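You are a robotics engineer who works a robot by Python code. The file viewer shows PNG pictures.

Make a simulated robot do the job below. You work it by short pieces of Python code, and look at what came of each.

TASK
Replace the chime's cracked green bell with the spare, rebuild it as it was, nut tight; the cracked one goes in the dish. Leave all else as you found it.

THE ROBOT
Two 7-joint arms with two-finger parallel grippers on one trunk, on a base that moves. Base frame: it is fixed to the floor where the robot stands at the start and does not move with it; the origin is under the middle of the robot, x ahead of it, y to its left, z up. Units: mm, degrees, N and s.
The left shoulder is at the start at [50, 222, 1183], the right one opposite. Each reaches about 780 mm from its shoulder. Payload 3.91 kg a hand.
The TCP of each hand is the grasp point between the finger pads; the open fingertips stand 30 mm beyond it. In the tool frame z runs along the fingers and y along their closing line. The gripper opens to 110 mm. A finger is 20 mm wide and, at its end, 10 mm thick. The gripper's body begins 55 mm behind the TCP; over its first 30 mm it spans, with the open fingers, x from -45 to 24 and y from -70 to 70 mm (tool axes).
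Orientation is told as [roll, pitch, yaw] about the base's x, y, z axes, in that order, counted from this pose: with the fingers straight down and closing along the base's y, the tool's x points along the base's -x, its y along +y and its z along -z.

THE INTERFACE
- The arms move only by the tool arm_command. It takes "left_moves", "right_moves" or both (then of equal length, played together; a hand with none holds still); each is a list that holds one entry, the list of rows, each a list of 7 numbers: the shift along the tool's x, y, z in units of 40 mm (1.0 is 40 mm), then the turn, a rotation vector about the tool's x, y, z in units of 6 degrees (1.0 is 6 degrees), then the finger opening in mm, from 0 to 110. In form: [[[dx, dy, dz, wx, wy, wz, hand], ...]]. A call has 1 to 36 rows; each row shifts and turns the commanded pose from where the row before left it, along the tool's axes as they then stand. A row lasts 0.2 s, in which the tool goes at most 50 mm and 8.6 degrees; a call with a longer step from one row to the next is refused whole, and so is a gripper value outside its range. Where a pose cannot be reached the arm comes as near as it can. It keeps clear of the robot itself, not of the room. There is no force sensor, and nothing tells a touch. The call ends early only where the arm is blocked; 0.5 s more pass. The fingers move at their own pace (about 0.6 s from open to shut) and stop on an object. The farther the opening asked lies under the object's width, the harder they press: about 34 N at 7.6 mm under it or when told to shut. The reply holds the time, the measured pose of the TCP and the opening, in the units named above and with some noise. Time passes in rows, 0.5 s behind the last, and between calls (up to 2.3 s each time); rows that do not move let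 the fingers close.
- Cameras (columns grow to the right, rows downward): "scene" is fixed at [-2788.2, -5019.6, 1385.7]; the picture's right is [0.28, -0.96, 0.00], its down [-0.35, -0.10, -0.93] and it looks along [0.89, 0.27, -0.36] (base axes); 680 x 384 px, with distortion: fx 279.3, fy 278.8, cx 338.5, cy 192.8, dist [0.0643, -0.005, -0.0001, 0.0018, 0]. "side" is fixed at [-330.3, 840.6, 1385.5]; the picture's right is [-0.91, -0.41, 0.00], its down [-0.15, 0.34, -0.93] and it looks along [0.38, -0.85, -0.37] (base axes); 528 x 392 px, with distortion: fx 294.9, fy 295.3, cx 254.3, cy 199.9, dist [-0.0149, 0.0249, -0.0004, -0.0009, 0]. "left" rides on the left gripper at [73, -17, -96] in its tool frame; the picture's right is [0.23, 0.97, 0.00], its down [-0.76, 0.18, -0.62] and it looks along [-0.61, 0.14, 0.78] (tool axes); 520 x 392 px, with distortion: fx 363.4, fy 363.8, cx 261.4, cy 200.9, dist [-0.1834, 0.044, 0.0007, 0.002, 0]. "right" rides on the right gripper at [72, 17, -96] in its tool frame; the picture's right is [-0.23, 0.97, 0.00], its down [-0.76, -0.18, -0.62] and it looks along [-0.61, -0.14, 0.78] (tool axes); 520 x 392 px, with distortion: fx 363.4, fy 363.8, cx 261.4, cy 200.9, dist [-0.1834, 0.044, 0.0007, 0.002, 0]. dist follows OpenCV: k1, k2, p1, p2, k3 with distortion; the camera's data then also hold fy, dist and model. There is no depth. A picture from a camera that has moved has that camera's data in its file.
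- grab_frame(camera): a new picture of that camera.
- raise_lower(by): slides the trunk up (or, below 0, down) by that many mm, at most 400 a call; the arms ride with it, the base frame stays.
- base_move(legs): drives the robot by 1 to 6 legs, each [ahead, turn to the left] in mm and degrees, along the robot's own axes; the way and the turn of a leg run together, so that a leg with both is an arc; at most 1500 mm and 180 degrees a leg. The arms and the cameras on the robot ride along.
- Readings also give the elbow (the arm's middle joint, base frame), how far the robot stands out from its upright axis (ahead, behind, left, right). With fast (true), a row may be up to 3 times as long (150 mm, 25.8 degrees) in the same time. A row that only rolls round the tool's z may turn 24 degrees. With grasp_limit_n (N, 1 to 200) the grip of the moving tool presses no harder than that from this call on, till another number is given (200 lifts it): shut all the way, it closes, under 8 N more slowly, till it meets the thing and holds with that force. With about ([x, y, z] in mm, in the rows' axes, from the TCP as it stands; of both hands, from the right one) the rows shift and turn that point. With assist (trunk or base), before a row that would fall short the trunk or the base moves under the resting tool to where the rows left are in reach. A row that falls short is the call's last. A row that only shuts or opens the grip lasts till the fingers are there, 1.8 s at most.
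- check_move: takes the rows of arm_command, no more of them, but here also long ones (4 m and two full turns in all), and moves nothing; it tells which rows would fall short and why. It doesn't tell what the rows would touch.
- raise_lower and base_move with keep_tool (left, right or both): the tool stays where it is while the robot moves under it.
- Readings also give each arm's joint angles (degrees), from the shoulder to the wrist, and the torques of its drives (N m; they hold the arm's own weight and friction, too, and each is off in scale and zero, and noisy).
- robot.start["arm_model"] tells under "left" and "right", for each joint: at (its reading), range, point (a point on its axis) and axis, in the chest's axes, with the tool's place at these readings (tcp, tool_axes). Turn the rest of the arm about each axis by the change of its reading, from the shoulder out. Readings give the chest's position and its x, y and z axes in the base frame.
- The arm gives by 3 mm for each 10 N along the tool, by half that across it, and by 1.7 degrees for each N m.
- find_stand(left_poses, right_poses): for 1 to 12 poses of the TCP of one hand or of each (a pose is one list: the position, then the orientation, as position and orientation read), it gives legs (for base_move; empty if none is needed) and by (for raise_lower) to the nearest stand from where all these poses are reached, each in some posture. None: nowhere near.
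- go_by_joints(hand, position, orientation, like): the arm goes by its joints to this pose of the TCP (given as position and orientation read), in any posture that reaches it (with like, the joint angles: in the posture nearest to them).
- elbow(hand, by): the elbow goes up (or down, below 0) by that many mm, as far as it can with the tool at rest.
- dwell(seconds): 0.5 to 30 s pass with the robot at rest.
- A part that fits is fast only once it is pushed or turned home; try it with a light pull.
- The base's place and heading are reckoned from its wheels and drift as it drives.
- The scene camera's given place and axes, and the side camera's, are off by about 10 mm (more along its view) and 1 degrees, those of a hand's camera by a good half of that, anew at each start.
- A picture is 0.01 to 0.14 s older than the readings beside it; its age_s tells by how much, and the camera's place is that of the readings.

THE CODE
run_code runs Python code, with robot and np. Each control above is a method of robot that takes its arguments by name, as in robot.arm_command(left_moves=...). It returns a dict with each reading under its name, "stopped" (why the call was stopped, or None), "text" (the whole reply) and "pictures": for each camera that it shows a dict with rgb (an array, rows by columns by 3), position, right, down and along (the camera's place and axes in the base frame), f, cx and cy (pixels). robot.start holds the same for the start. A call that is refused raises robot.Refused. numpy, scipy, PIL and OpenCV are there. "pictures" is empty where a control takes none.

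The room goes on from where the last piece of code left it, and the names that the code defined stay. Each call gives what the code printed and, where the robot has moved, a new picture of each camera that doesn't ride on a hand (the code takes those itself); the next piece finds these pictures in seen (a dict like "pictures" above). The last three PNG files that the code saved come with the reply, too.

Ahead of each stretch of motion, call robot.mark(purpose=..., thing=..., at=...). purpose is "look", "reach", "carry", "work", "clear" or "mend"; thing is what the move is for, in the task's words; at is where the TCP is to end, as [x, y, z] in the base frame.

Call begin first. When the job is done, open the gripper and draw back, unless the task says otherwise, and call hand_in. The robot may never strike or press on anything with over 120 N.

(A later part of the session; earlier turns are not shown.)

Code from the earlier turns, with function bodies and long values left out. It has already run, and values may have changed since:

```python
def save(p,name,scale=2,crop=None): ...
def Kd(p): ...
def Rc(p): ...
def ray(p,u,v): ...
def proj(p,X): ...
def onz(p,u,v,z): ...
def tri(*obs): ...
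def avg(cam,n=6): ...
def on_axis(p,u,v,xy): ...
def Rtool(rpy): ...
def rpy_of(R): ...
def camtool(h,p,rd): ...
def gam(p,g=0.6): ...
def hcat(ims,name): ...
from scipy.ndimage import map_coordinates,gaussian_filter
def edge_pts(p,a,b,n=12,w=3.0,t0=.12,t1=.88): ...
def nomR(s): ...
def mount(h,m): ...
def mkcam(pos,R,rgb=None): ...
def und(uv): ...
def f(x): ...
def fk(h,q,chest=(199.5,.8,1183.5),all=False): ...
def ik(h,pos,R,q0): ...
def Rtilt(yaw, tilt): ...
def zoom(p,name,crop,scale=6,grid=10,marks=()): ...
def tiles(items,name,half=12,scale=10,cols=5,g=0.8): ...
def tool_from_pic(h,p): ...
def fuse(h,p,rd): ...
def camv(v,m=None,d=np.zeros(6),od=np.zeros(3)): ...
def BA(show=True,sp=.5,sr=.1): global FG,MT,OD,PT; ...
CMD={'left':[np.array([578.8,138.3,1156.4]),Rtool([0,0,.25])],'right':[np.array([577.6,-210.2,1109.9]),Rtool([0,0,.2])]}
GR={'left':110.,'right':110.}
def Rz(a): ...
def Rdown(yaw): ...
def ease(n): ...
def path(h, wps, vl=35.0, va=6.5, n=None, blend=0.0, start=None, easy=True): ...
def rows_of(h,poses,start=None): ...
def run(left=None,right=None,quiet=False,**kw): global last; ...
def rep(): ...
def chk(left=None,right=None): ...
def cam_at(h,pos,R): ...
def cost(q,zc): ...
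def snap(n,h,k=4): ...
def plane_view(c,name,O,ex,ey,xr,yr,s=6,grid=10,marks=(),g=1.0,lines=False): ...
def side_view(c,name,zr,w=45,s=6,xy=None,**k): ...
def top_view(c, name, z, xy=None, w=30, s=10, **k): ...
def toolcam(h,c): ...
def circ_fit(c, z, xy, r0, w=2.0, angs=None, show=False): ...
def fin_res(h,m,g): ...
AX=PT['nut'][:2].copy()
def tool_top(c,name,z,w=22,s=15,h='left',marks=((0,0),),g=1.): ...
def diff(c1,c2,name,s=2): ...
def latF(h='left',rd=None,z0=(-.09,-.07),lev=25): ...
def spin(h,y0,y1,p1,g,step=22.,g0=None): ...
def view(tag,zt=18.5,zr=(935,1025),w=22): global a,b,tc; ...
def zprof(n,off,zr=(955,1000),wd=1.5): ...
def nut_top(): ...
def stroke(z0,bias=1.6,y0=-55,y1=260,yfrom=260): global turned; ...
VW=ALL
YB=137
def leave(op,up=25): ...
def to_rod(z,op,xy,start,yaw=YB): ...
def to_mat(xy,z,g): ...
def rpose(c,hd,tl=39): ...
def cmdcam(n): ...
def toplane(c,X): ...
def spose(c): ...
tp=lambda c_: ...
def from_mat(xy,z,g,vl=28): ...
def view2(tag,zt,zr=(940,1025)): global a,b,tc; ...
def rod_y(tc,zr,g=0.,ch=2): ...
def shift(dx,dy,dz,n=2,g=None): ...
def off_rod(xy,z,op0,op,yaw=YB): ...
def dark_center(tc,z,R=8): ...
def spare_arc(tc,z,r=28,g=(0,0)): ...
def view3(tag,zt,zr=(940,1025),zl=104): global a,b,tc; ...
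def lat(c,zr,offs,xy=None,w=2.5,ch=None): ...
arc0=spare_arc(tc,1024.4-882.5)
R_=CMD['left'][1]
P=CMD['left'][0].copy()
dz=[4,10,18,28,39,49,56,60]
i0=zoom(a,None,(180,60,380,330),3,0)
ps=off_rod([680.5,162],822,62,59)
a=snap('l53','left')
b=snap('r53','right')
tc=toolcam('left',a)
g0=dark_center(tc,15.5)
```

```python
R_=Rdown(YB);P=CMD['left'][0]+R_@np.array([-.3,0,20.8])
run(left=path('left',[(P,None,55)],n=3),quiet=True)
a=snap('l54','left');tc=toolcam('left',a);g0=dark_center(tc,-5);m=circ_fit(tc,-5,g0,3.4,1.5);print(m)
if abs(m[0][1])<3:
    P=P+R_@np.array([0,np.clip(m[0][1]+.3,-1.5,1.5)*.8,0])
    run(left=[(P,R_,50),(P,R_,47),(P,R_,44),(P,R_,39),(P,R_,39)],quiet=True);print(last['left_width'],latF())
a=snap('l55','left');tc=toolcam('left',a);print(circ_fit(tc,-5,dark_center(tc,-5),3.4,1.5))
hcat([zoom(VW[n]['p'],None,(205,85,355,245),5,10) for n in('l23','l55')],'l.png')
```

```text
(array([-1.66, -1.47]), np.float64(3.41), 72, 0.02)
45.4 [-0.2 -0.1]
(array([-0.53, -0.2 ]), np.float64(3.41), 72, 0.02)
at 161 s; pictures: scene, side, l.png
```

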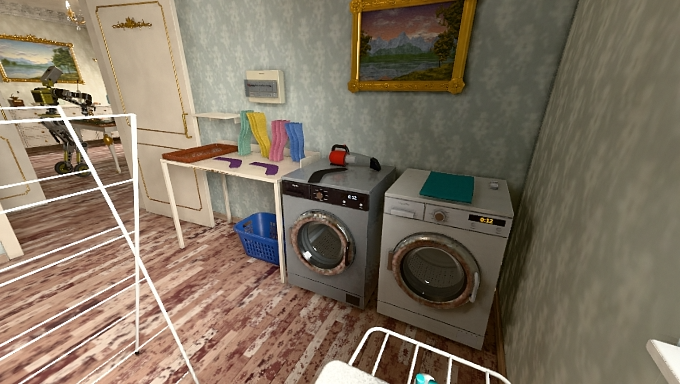

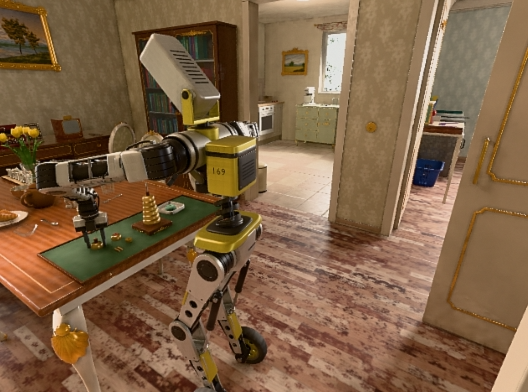

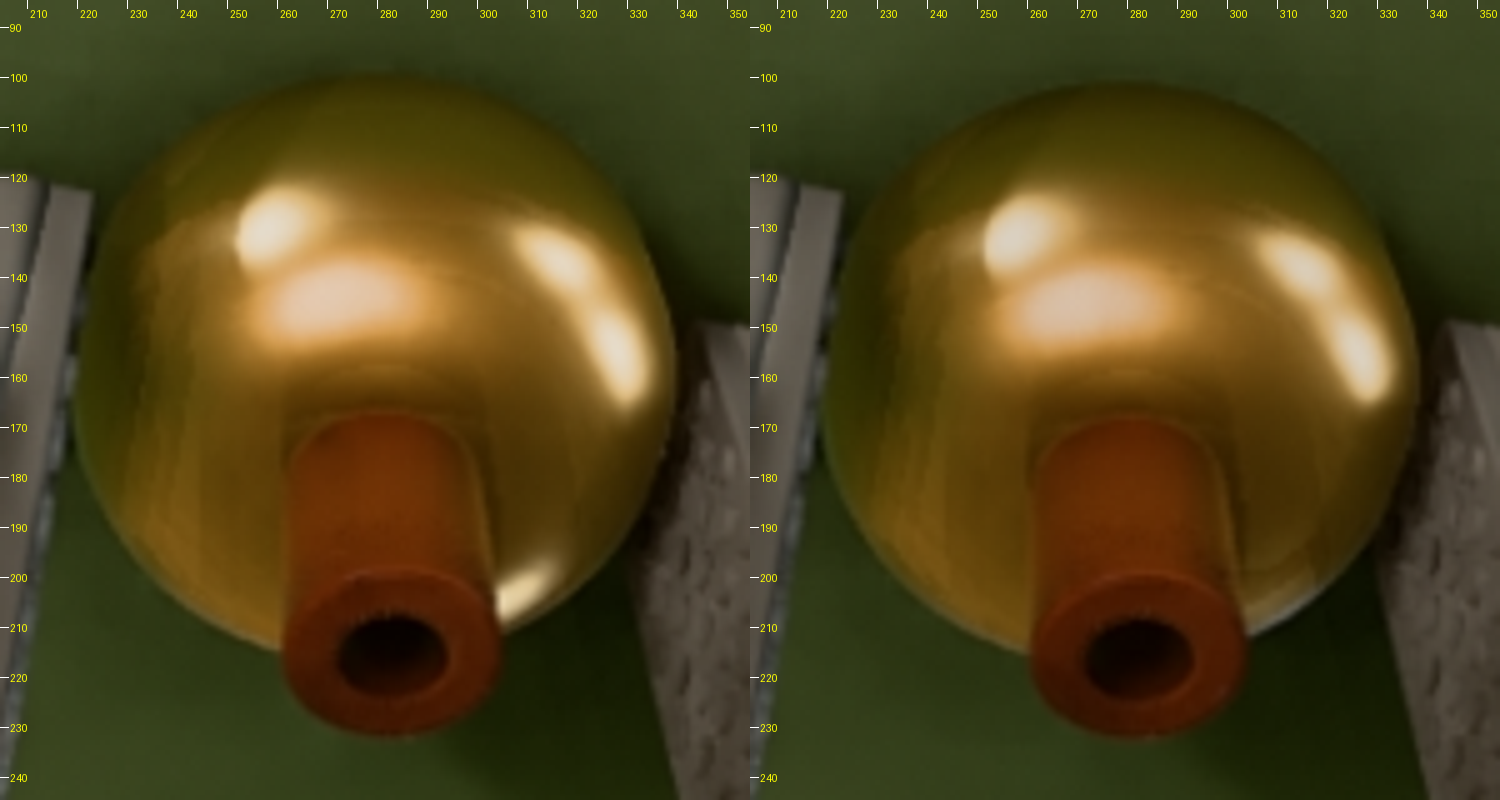

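```python
robot.mark(purpose='carry',thing='the second bell with its sleeve',at=[596,-64,957])
run(left=from_mat([595.9,-65.1],1026,39,26))
view3('56',-5,zl=1025-941.5)
print(lat(b,(948,960),(-2.5,2.5),w=1.5),lat(b,(995,1000),(-22.8,22.8),w=2.5),circ_fit(tc,-5,(-.5,-.2),3.4,1.2))
print(circ_fit(tc,1025-923,(0,0),6.8,2,angs=np.r_[-100:70:5]),spare_arc(tc,1025-903,25.3))
```

```text
left cmd [ 595.9  -65.1 1026. ] [  0.   0. 137.] err [ 0.7 -1.5  0.8] [-0.07 -0.07 -0.2 ] w 45.4 
   q [106.2, 1.7, -102.1, 87.0, -73.0, 79.6, 38.6] tq [12.14, 1.6, 5.53, -1.59, -0.15, -0.09, -0.01]
right cmd [ 533. -160.  975.] [ 27. -38.  27.] err [-0.5  0.9  0.1] [ 0.05 -0.09 -0.3 ] w 109.8 
   q [54.7, 81.3, -71.6, 138.1, -95.0, 38.3, -164.9] tq [5.99, 4.05, 5.02, 1.22, 0.12, -0.64, -0.1]
(array([-3.12,  2.32]), -0.4) (array([-23.6 ,  22.42]), -0.59) (array([-0.56, -0.15]), np.float64(3.39), 72, 0.04)
(array([-1.1 , -1.17]), np.float64(7.0), 33, 0.08) (array([-1.24, -1.25]), np.float64(25.4), 34, 0.13)
at 165 s; pictures: scene, side, s.png
```

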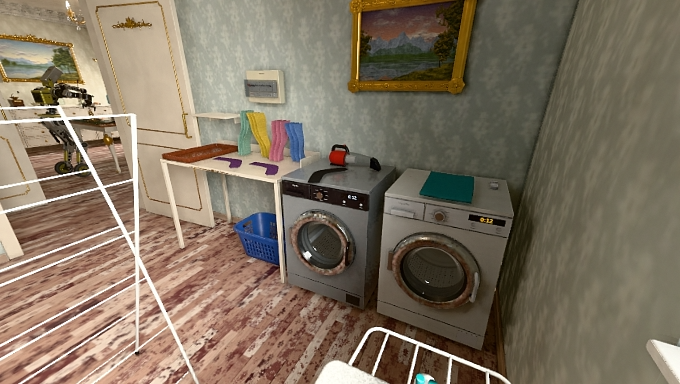

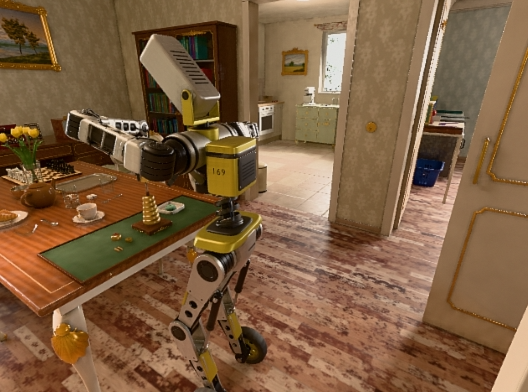

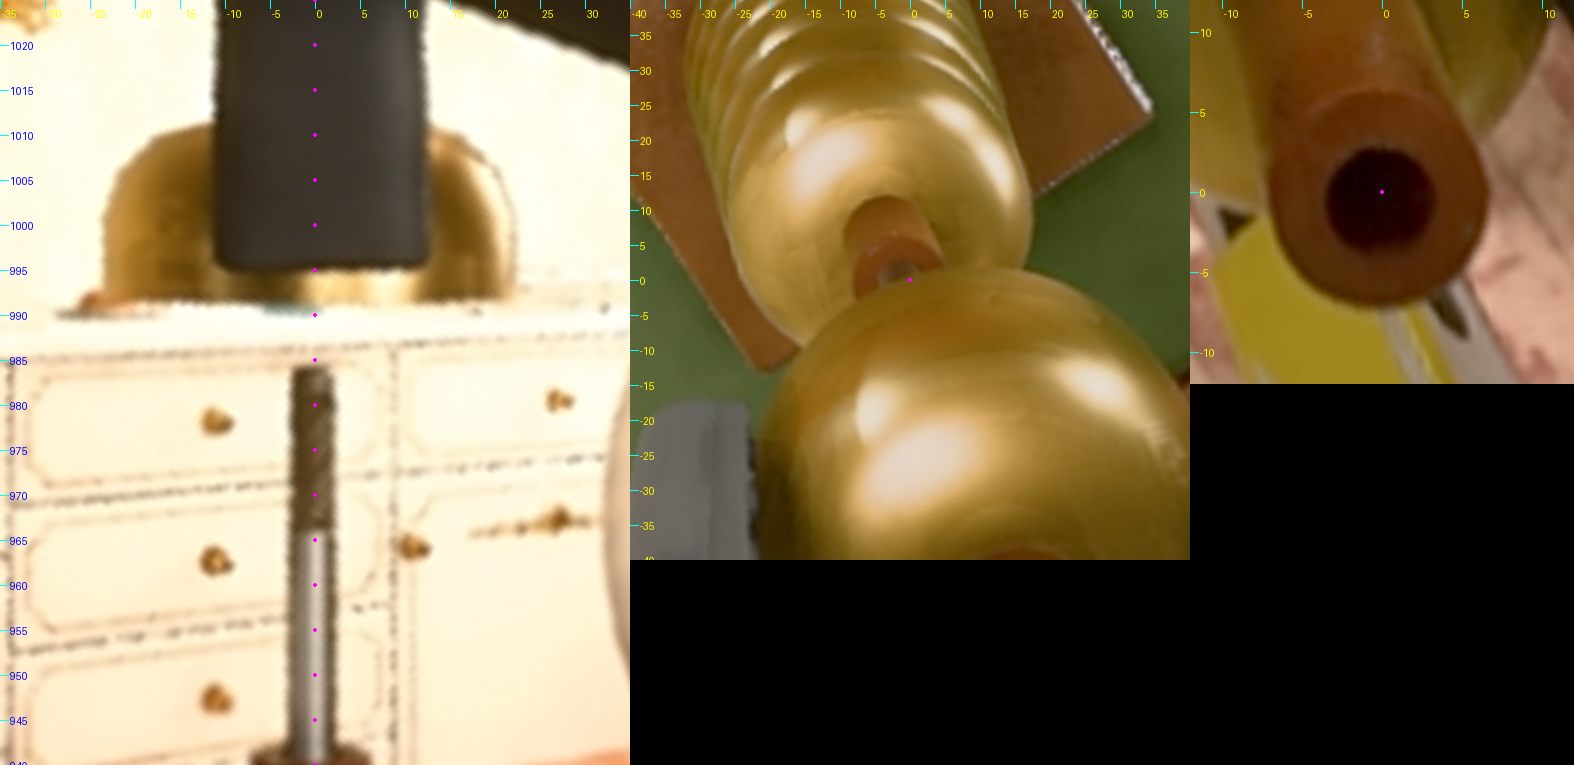

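```python
run(left=shift(.15,-.7,22,n=3),quiet=True)
view3('57',-5,zl=1003-903)
print(lat(b,(948,960),(-2.5,2.5),w=1.5),lat(b,(973,979),(-22.8,22.8),w=2.5),circ_fit(tc,-5,(-.5,-.2),3.4,1.2))
print(spare_arc(tc,1003-903,25.3))
```

```text
(array([-3.06,  2.36]), -0.35) (array([-24.16,  21.52]), -1.32) (array([-0.56, -0.05]), np.float64(3.41), 66, 0.14)
(array([-0.92, -0.53]), np.float64(25.59), 35, 0.09)
at 166 s; pictures: scene, side, s.png
```

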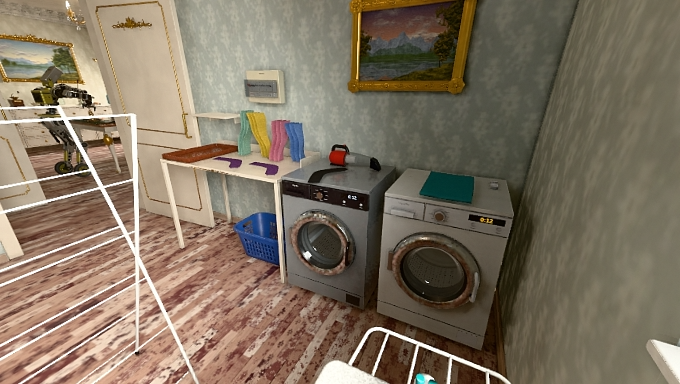

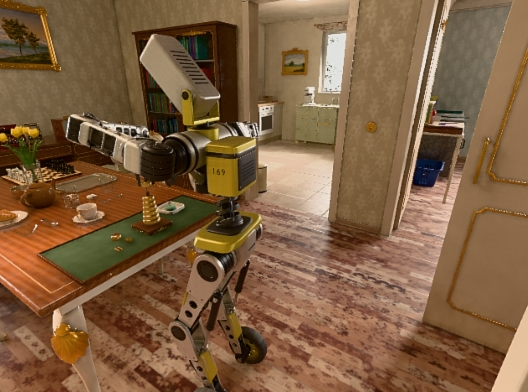

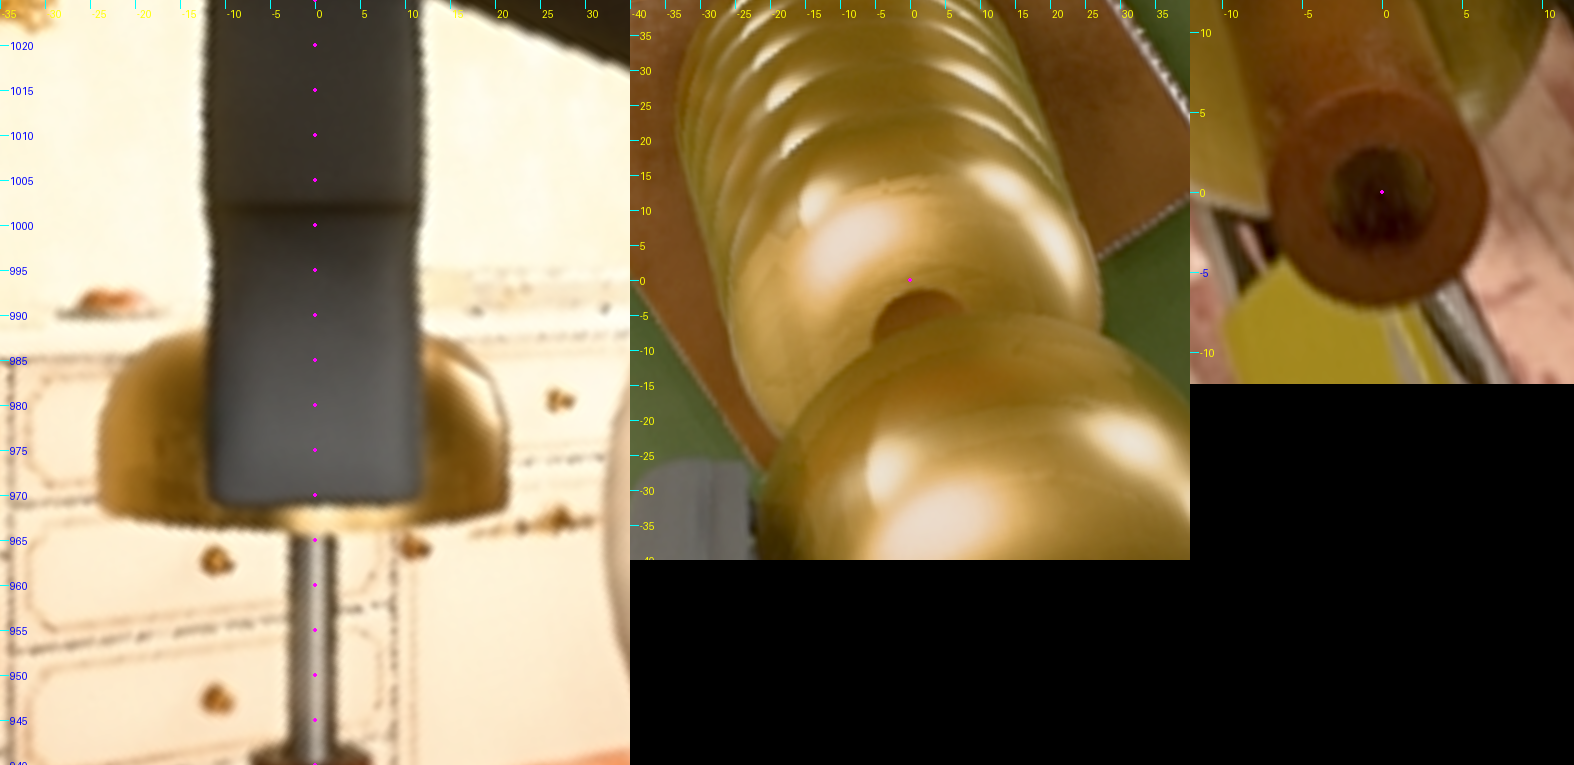

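```python
R_=CMD['left'][1];P=CMD['left'][0]+R_@np.array([.8,-.3,0])
run(left=[(P-[0,0,z],R_,39) for z in(.5,2.5,5,7.8)],quiet=True);print(latF())
view3('58',-5,zl=995-903)
print(lat(b,(948,955),(-2.5,2.5),w=1.5),lat(b,(965,971),(-22.8,22.8),w=2.5),circ_fit(tc,-5,(-.5,-.2),3.4,1.2))
```

```text
[ 0.5 -0.3]
(array([-3.06,  2.32]), -0.37) (array([-22.74,  22.96]), 0.11) (array([-0.73, -0.17]), np.float64(3.46), 66, 0.08)
at 168 s; pictures: scene, side, s.png
```

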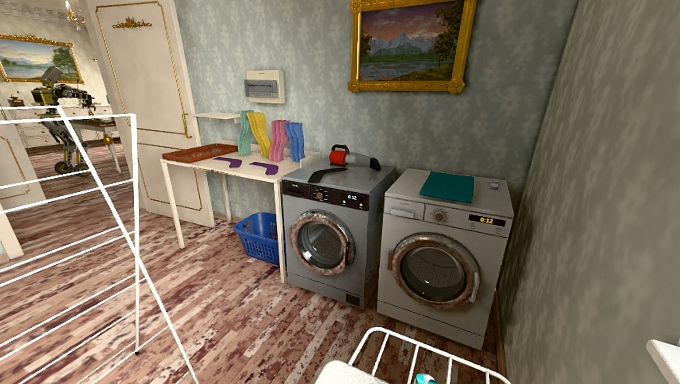

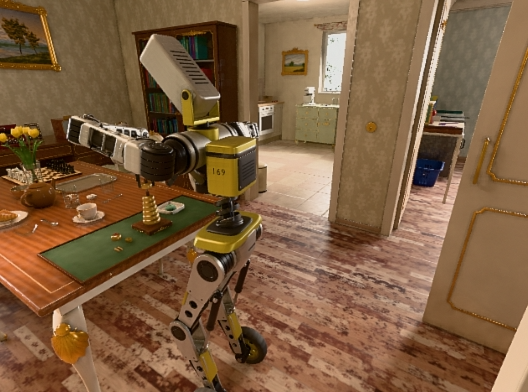

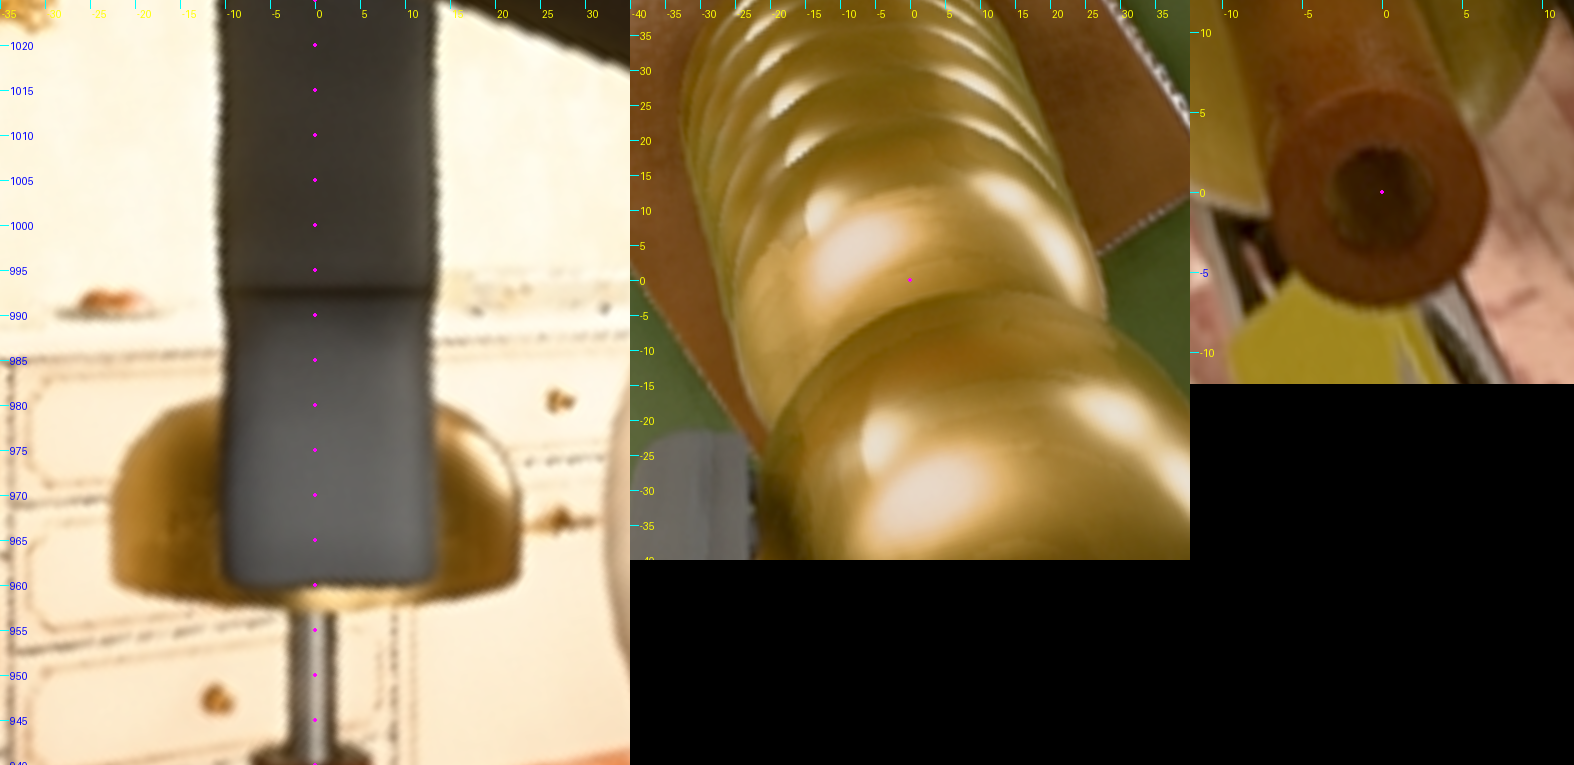

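```python
R_=CMD['left'][1];P=CMD['left'][0]+R_@np.array([-.3,0,0])
run(left=[(P-[0,0,z],R_,39) for z in(4,10,18,27,34,38)],quiet=True);print(latF(),last['left_position'],CMD['left'][0])
a=snap('l59','left');i0=zoom(a,None,(180,60,380,330),3,0)
robot.mark(purpose='reach',thing='the top bell',at=[660,85,801])
P=CMD['left'][0].copy();ps=[(P,R_,52),(P,R_,57)];GR['left']=57
ps+=path('left',[([P[0],P[1],1045],R_,57),([630,45,1030],None,54),([660.5,84.5,920],None,54),([660.5,84.5,820],None,54)],blend=25,vl=34)
run(left=ps)
a=snap('l60','left');b=snap('r60','right');tc=toolcam('left',a);save(a,'l.png')
hcat([i0,side_view(b,None,(850,1000),45,7,grid=5,marks=[(0,z) for z in range(860,1060,5)])],'s.png')
g0=dark_center(tc,28,5);print(g0,circ_fit(tc,28,g0,3.4,1.5))
```

```text
[-2.2  1.7] [597.3, -63.9, 959.0] [597.05737827 -64.81194523 958.2       ]
left cmd [660.5  84.5 820. ] [  0.   0. 137.] err [ 0.4 -1.3  1.4] [-0.14 -0.   -0.2 ] w 54.0 
   q [85.1, 18.8, -116.8, 82.0, -90.8, 61.2, 21.1] tq [13.15, -0.71, 4.88, -0.4, -0.15, -0.11, 0.04]
right cmd [ 533. -160.  975.] [ 27. -38.  27.] err [-0.5  1.   0.2] [ 0.05 -0.09 -0.3 ] w 109.8 
   q [54.6, 81.3, -71.7, 138.0, -95.1, 38.2, -164.9] tq [5.94, 4.09, 5.0, 1.15, 0.15, -0.69, -0.14]
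(np.float64(1.25), np.float64(-0.25)) (array([0.72, 0.03]), np.float64(3.43), 72, 0.05)
at 173 s; pictures: scene, side, l.png, s.png
```

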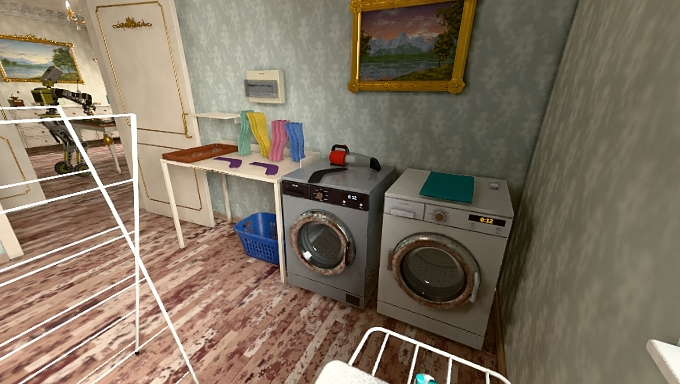

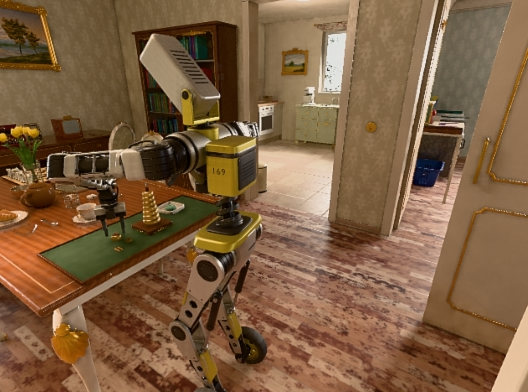

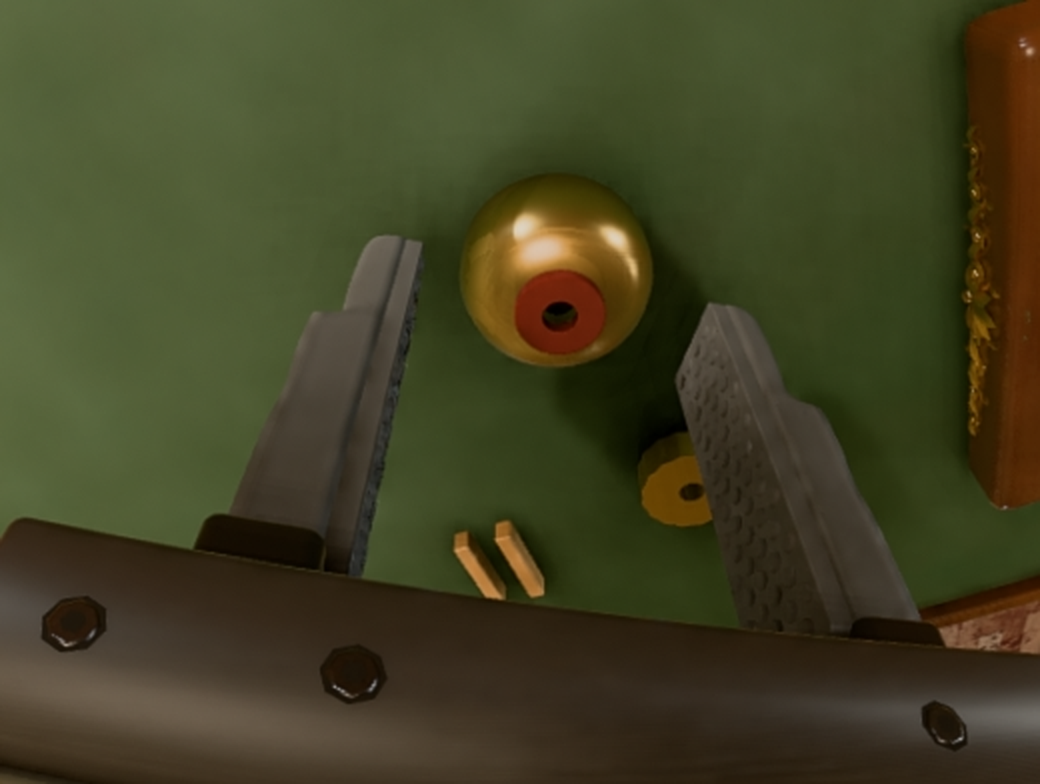

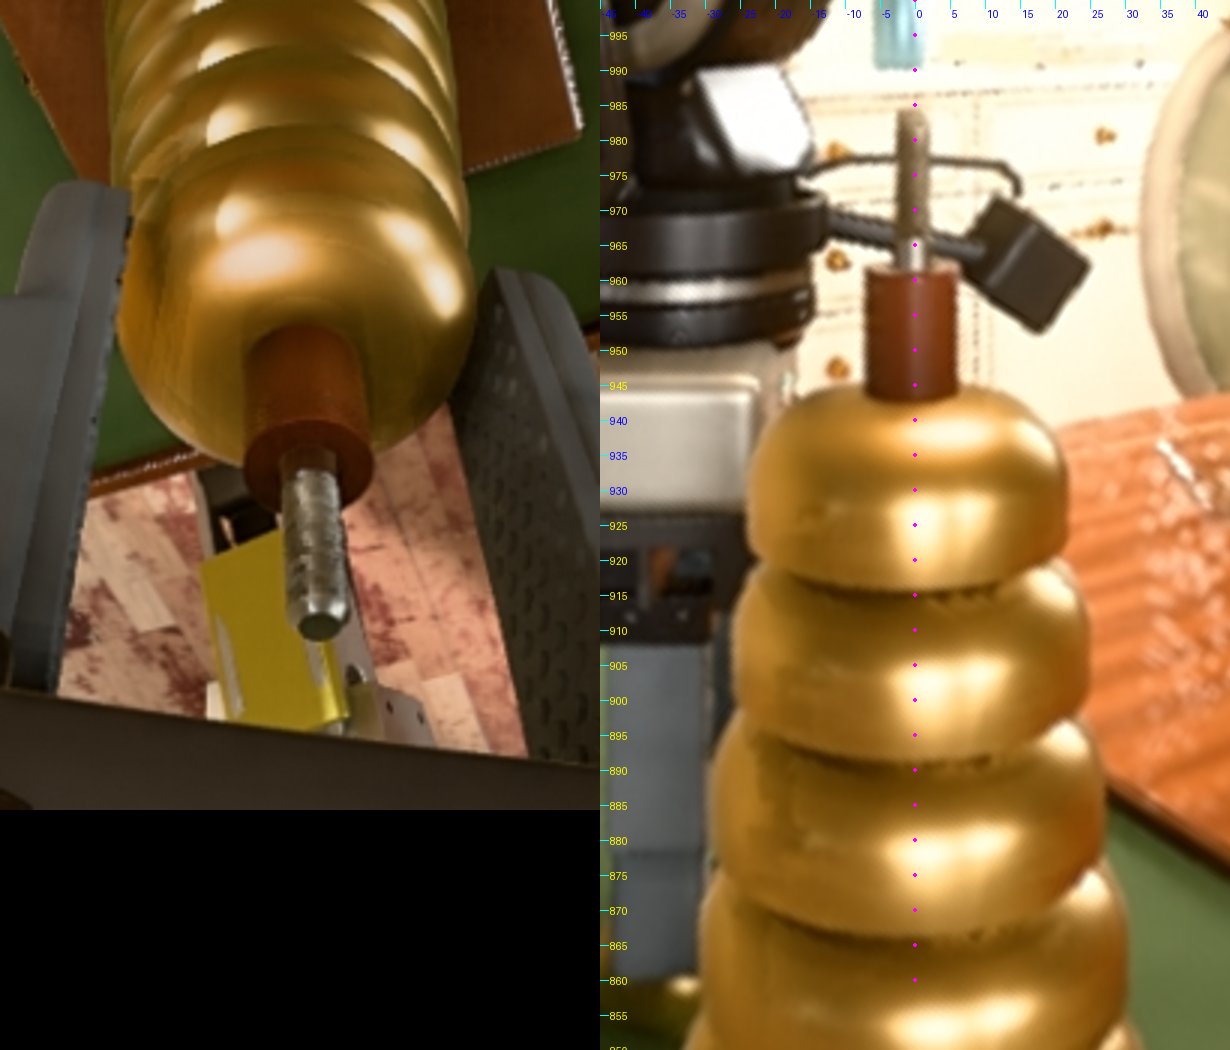

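```python
R_=Rdown(YB);P=CMD['left'][0]+R_@np.array([.3,.3,19.2])
run(left=path('left',[(P,None,50)],n=3),quiet=True)
a=snap('l61','left');tc=toolcam('left',a);g0=dark_center(tc,9,5);m=circ_fit(tc,9,(g0[0]-.5,g0[1]),3.4,1.5);print(m)
if abs(m[0][1])<3:
    P=P+R_@np.array([0,np.clip(m[0][1]+.3,-1.5,1.5)*.8,0])
    run(left=[(P,R_,45),(P,R_,42),(P,R_,39),(P,R_,34),(P,R_,34)],quiet=True);print(last['left_width'],latF())
a=snap('l62','left');tc=toolcam('left',a);g0=dark_center(tc,9,5);print(circ_fit(tc,9,(g0[0]-.5,g0[1]),3.4,1.5))
hcat([zoom(VW[n]['p'],None,(215,90,345,220),6,10) for n in('l20','l62')],'l.png')
```

```text
(array([ 0.99, -0.14]), np.float64(3.43), 71, 0.02)
40.2 [-0.6 -0.1]
(array([1.8 , 0.07]), np.float64(3.42), 72, 0.05)
at 176 s; pictures: scene, side, l.png
```

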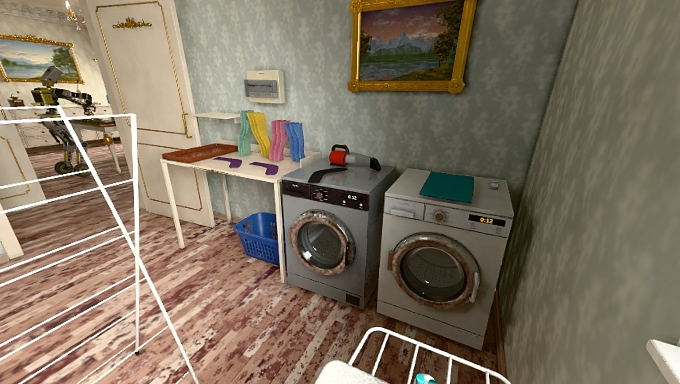

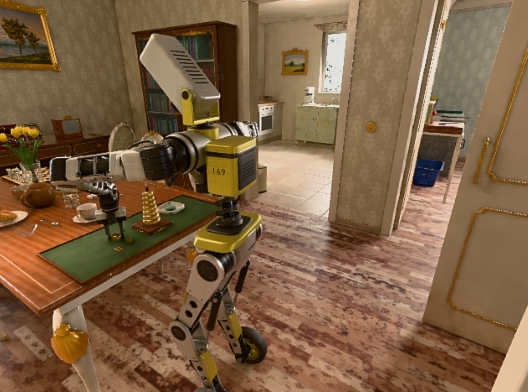

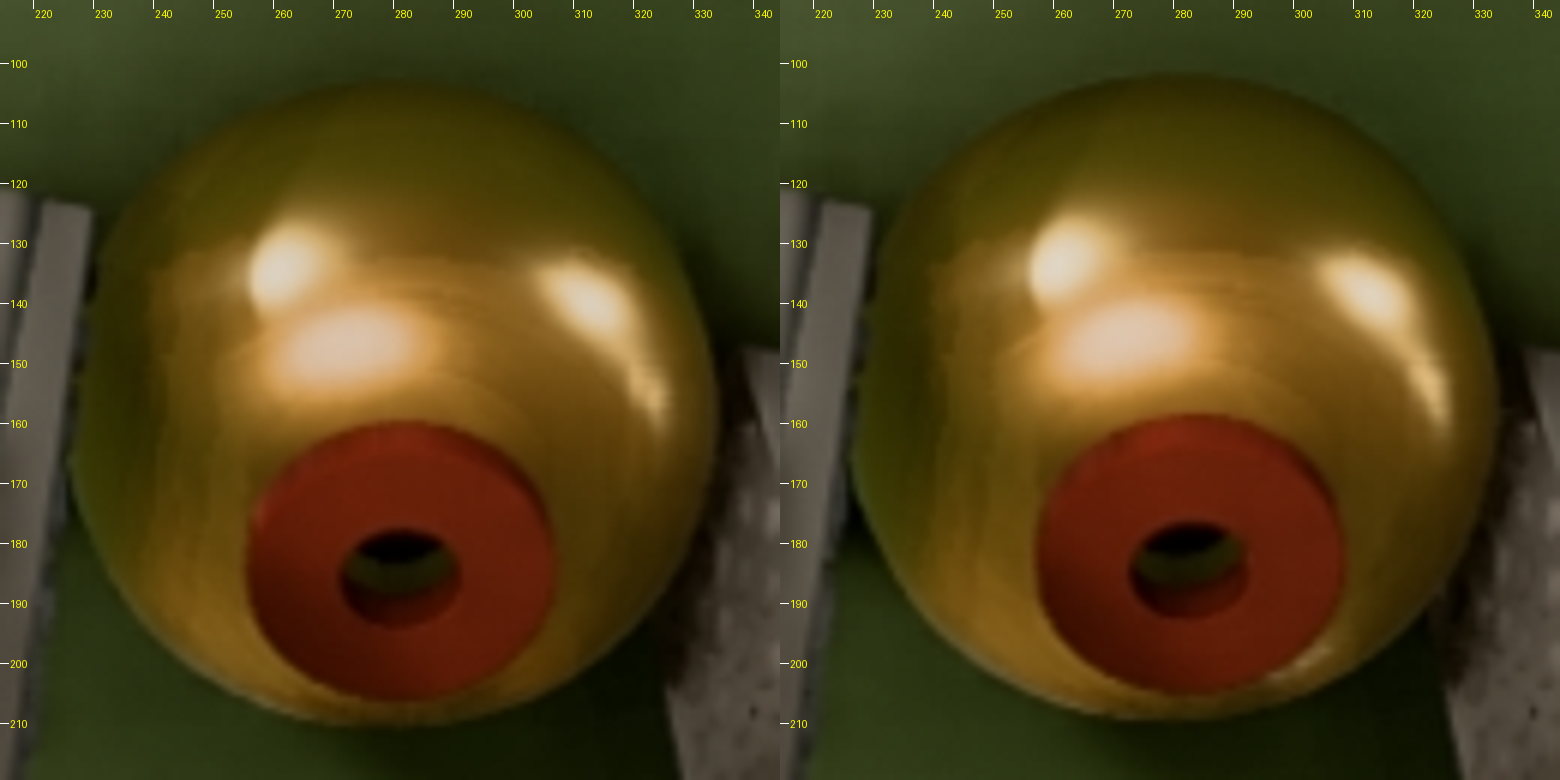

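```python
robot.mark(purpose='carry',thing='the top bell with its washer',at=[595,-63,977])
run(left=from_mat([595.1,-63.2],1026,34,26))
view3('63',9,zl=1025-962)
print(lat(b,(970,980),(-2.5,2.5),w=1.5),lat(b,(995,1000),(-20.3,20.3),w=2.5),circ_fit(tc,9,(1.8,0),3.4,1.2))
print(circ_fit(tc,1025-943.7,(1.5,0),6.8,2,angs=np.r_[-100:70:5]),spare_arc(tc,1025-923.7,22.8,(1,0)))
```

```text
left cmd [ 595.1  -63.2 1026. ] [  0.   0. 137.] err [-0.2 -2.  -0.4] [-0.15  0.14 -0.2 ] w 40.2 
   q [106.1, 2.0, -102.2, 87.4, -73.0, 79.5, 38.7] tq [12.61, 1.39, 5.67, -1.69, -0.12, -0.12, 0.1]
right cmd [ 533. -160.  975.] [ 27. -38.  27.] err [-0.4  1.1 -0.3] [ 0.05 -0.09 -0.3 ] w 109.8 
   q [54.5, 81.2, -71.8, 137.9, -95.4, 38.1, -164.9] tq [5.95, 3.94, 4.97, 1.51, 0.12, -0.65, -0.12]
(array([-2.74,  2.18]), -0.28) (array([-20.32,  20.54]), 0.11) (array([1.83, 0.14]), np.float64(3.47), 72, 0.04)
(array([ 0.95, -1.17]), np.float64(6.84), 34, 0.08) (array([ 0.45, -1.26]), np.float64(22.87), 37, 0.11)
at 179 s; pictures: scene, side, s.png
```

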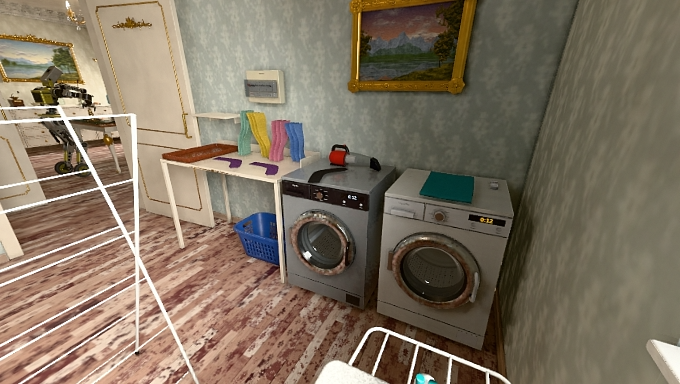

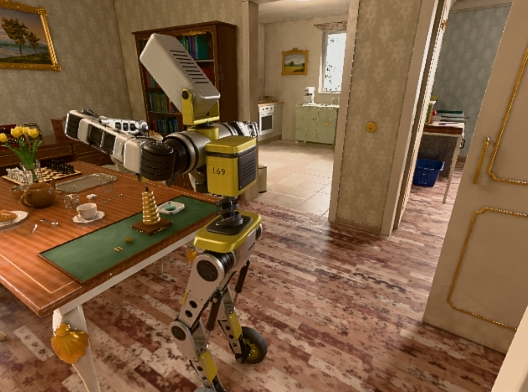

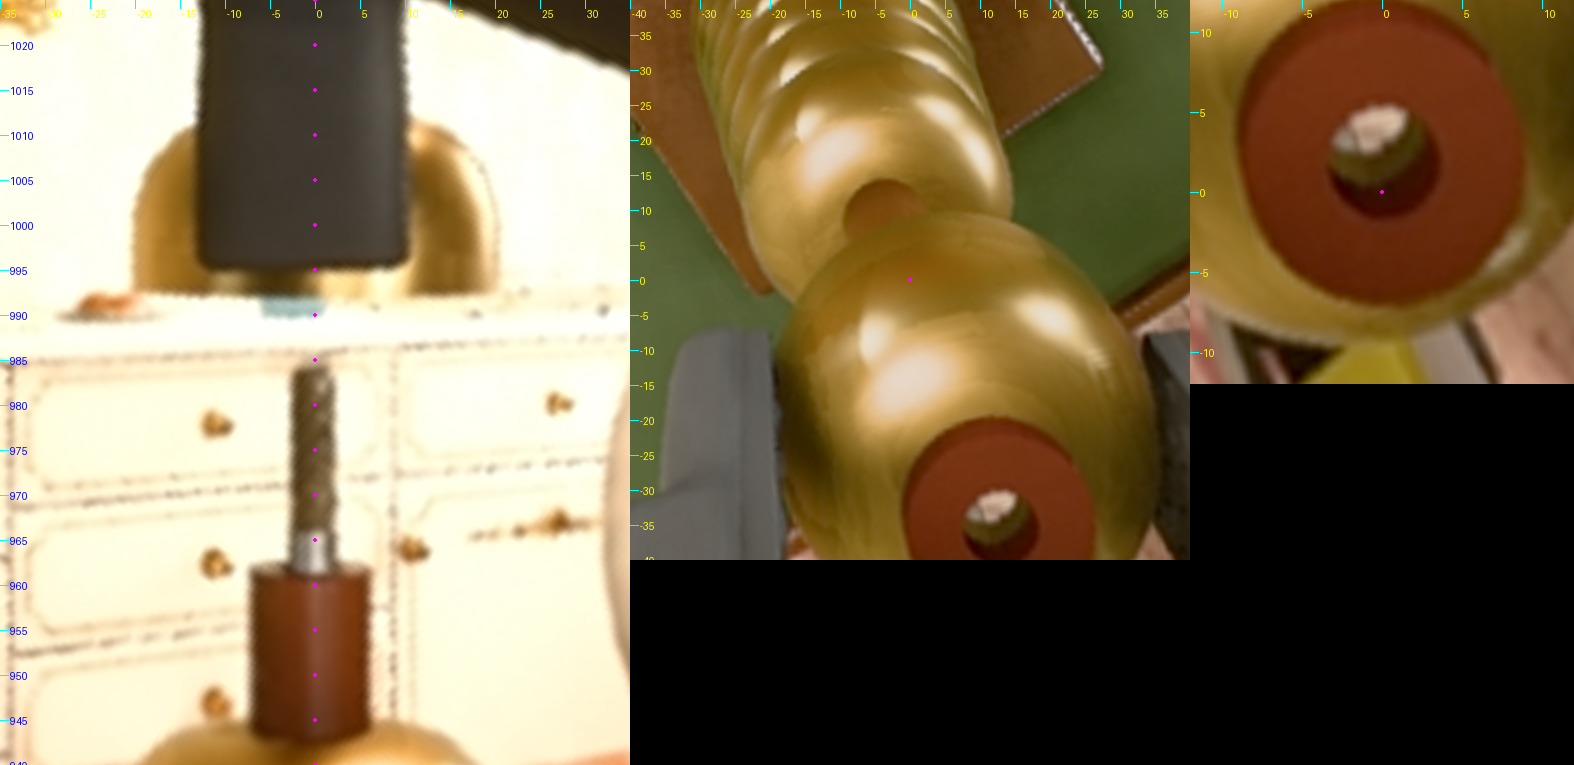

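```python
run(left=shift(-.1,-.8,22.5,n=3),quiet=True)
view3('64',9,zl=1002.5-923.7)
print(lat(b,(963,965),(-2.5,2.5),w=1.5),lat(b,(973,979),(-20.3,20.3),w=2.5),circ_fit(tc,9,(1.8,0),3.4,1.2))
print(spare_arc(tc,1002.5-923.7,22.8,(1,0)))
```

```text
(array([-3.02,  2.28]), -0.37) (array([-20.38,  20.02]), -0.18) (array([1.81, 0.13]), np.float64(3.47), 72, 0.04)
(array([0.5 , 0.32]), np.float64(22.94), 36, 0.05)
at 180 s; pictures: scene, side, s.png
```

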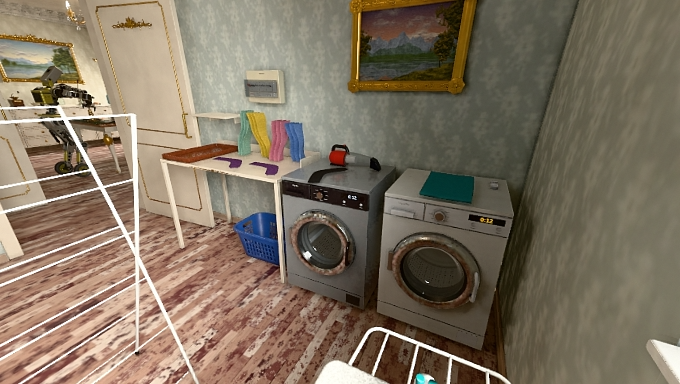

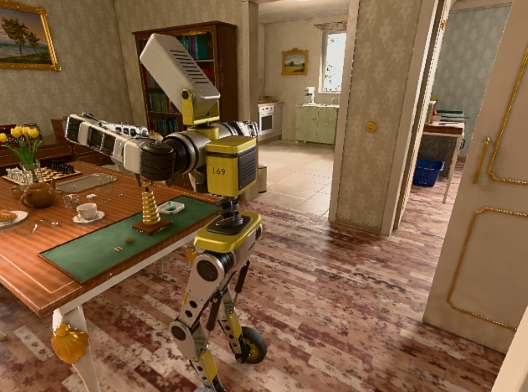

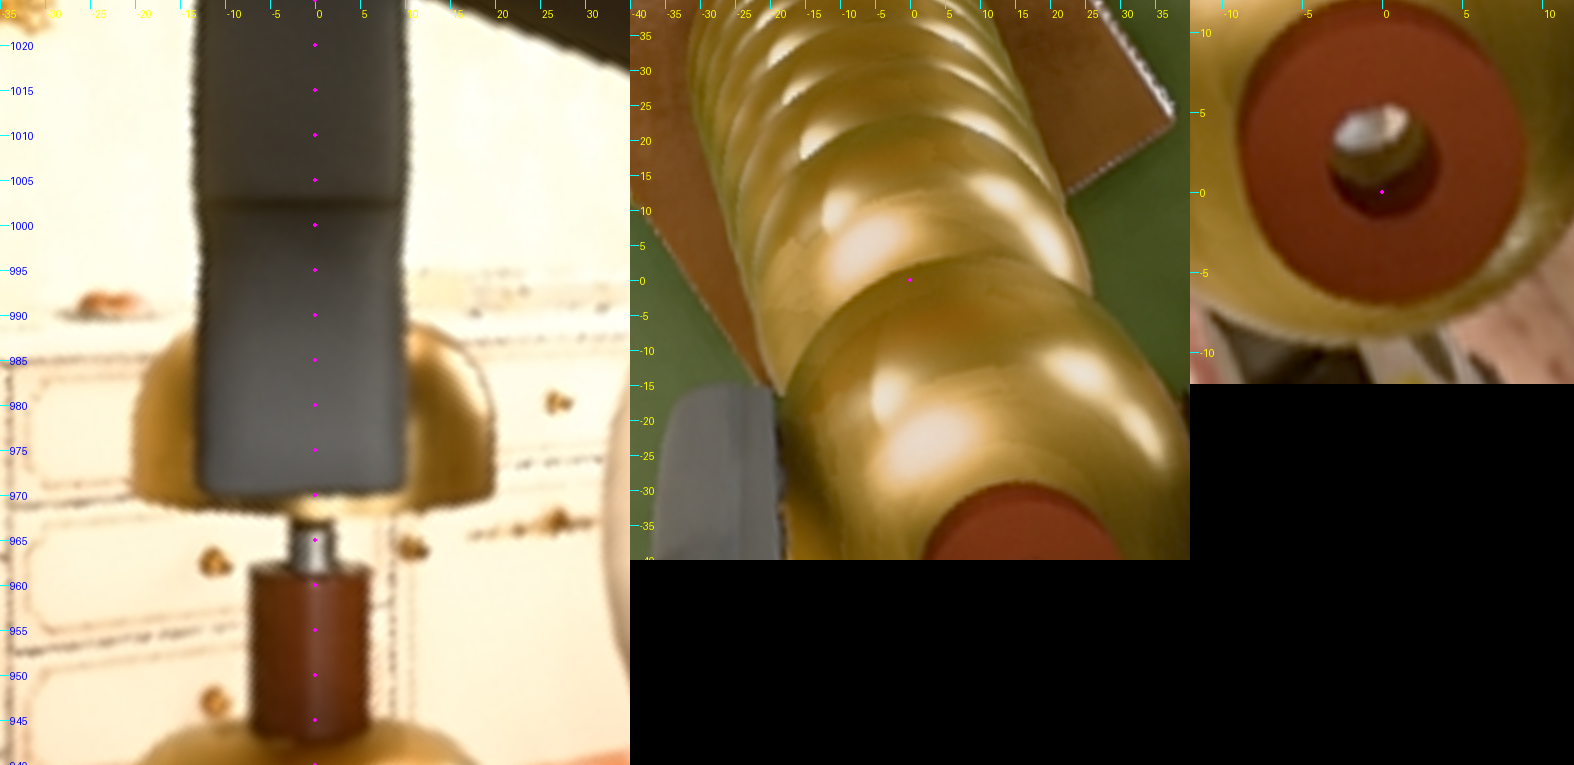

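```python
R_=CMD['left'][1];P=CMD['left'][0]+R_@np.array([-.1,.35,0])
run(left=[(P-[0,0,z],R_,34) for z in(1.5,4,6.5,8.7)],quiet=True);print(latF())
view3('65',9,zl=994-923.7)
```

```text
[ 0.3 -0.3]
at 181 s; pictures: scene, side, s.png
```

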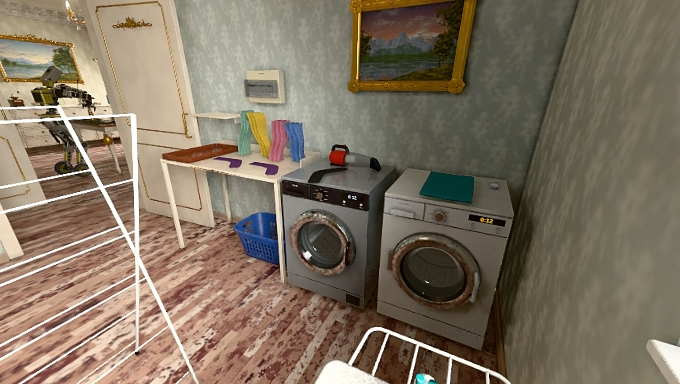

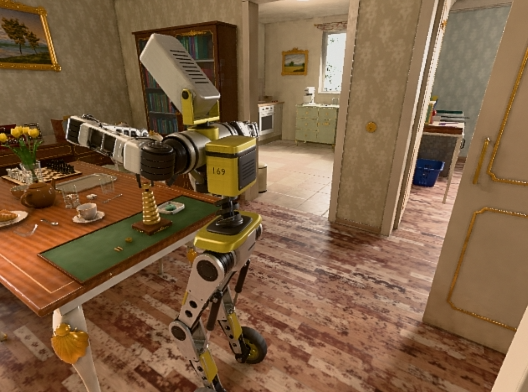

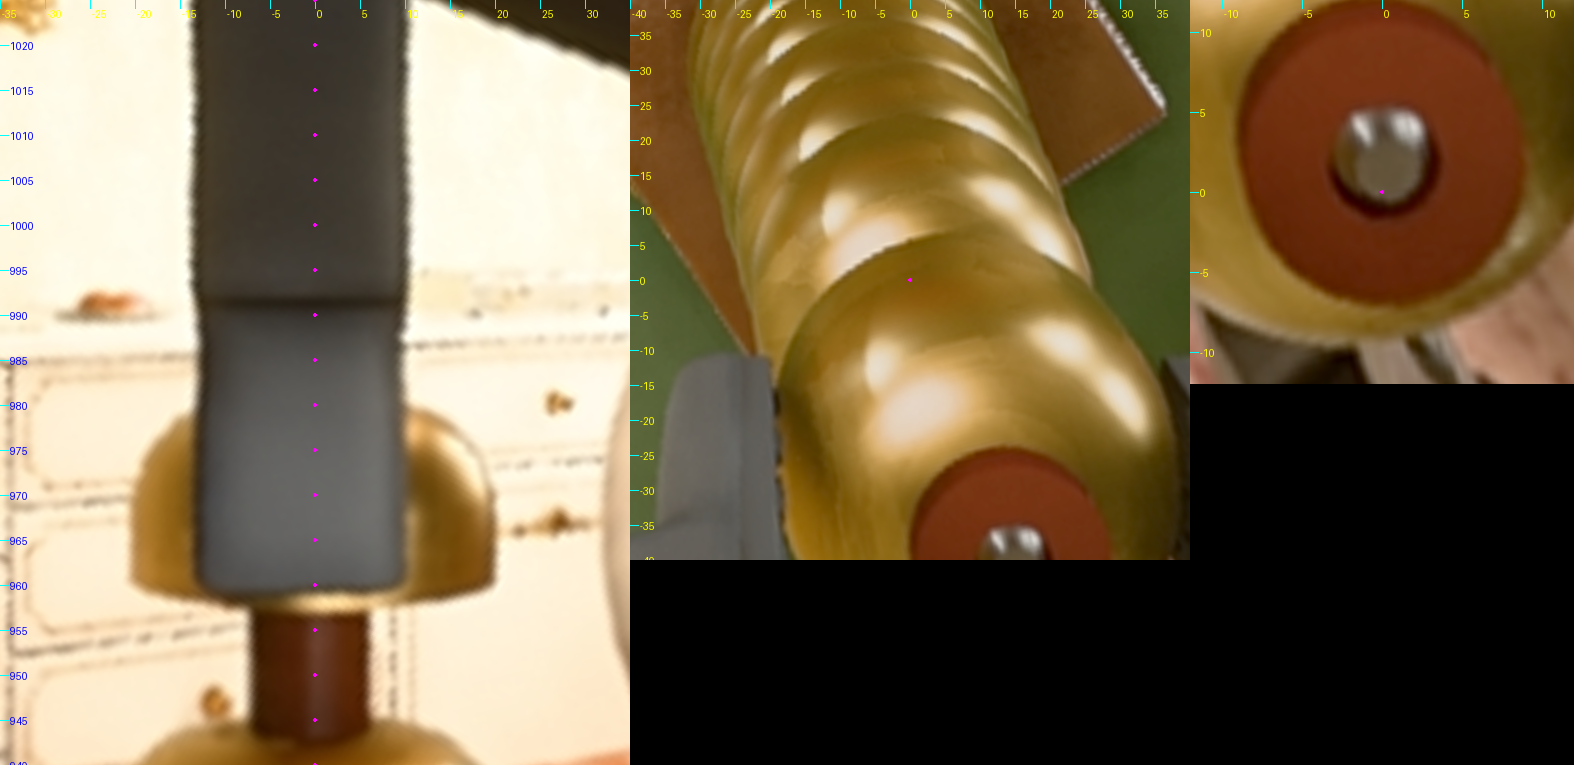

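```python
R_=CMD['left'][1];P=CMD['left'][0].copy()
run(left=[(P-[0,0,z],R_,34) for z in(4,9,13.5,16.6)],quiet=True);print(latF(),last['left_position'],CMD['left'][0])
robot.mark(purpose='reach',thing='the nut',at=[592,82,802])
P=CMD['left'][0].copy();ps=[(P,R_,47),(P,R_,52)];GR['left']=52
ps+=path('left',[([P[0],P[1],1045],R_,52),([594,60,1035],Rdown(155),42),([592.3,81.6,930],Rdown(170),40),([592.3,81.6,822],None,40)],blend=25,vl=34)
run(left=ps)
a=snap('l66','left');b=snap('r66','right');tc=toolcam('left',a);save(a,'l.png')
side_view(b,'s.png',(850,1000),45,7,grid=5,marks=[(0,z) for z in range(860,1060,5)])
print(circ_fit(tc,38.5,(0,0),13,2.5),circ_fit(tc,38.5,(0,0),3.3,2))
```

```text
[0.2 1.1] [596.8, -63.2, 977.3] [595.26062852 -62.73449116 978.2       ]
left cmd [592.3  81.6 822. ] [  0.   0. 170.] err [-0.  -0.9 -0.4] [-0.08  0.12 -0.1 ] w 40.2 
   q [88.6, 21.4, -122.1, 99.2, -97.3, 58.1, 69.9] tq [12.43, -0.42, 4.64, 0.61, -0.15, -0.03, 0.09]
right cmd [ 533. -160.  975.] [ 27. -38.  27.] err [-0.2  0.8  0.3] [ 0.05 -0.09 -0.3 ] w 109.8 
   q [54.5, 81.2, -71.7, 138.0, -95.3, 38.1, -164.9] tq [6.01, 3.92, 4.9, 1.4, 0.12, -0.65, -0.13]
(array([-0.19, -0.29]), np.float64(12.99), 72, 0.11) (array([-0.23, -0.3 ]), np.float64(3.34), 72, 0.06)
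at 186 s; pictures: scene, side, l.png, s.png
```

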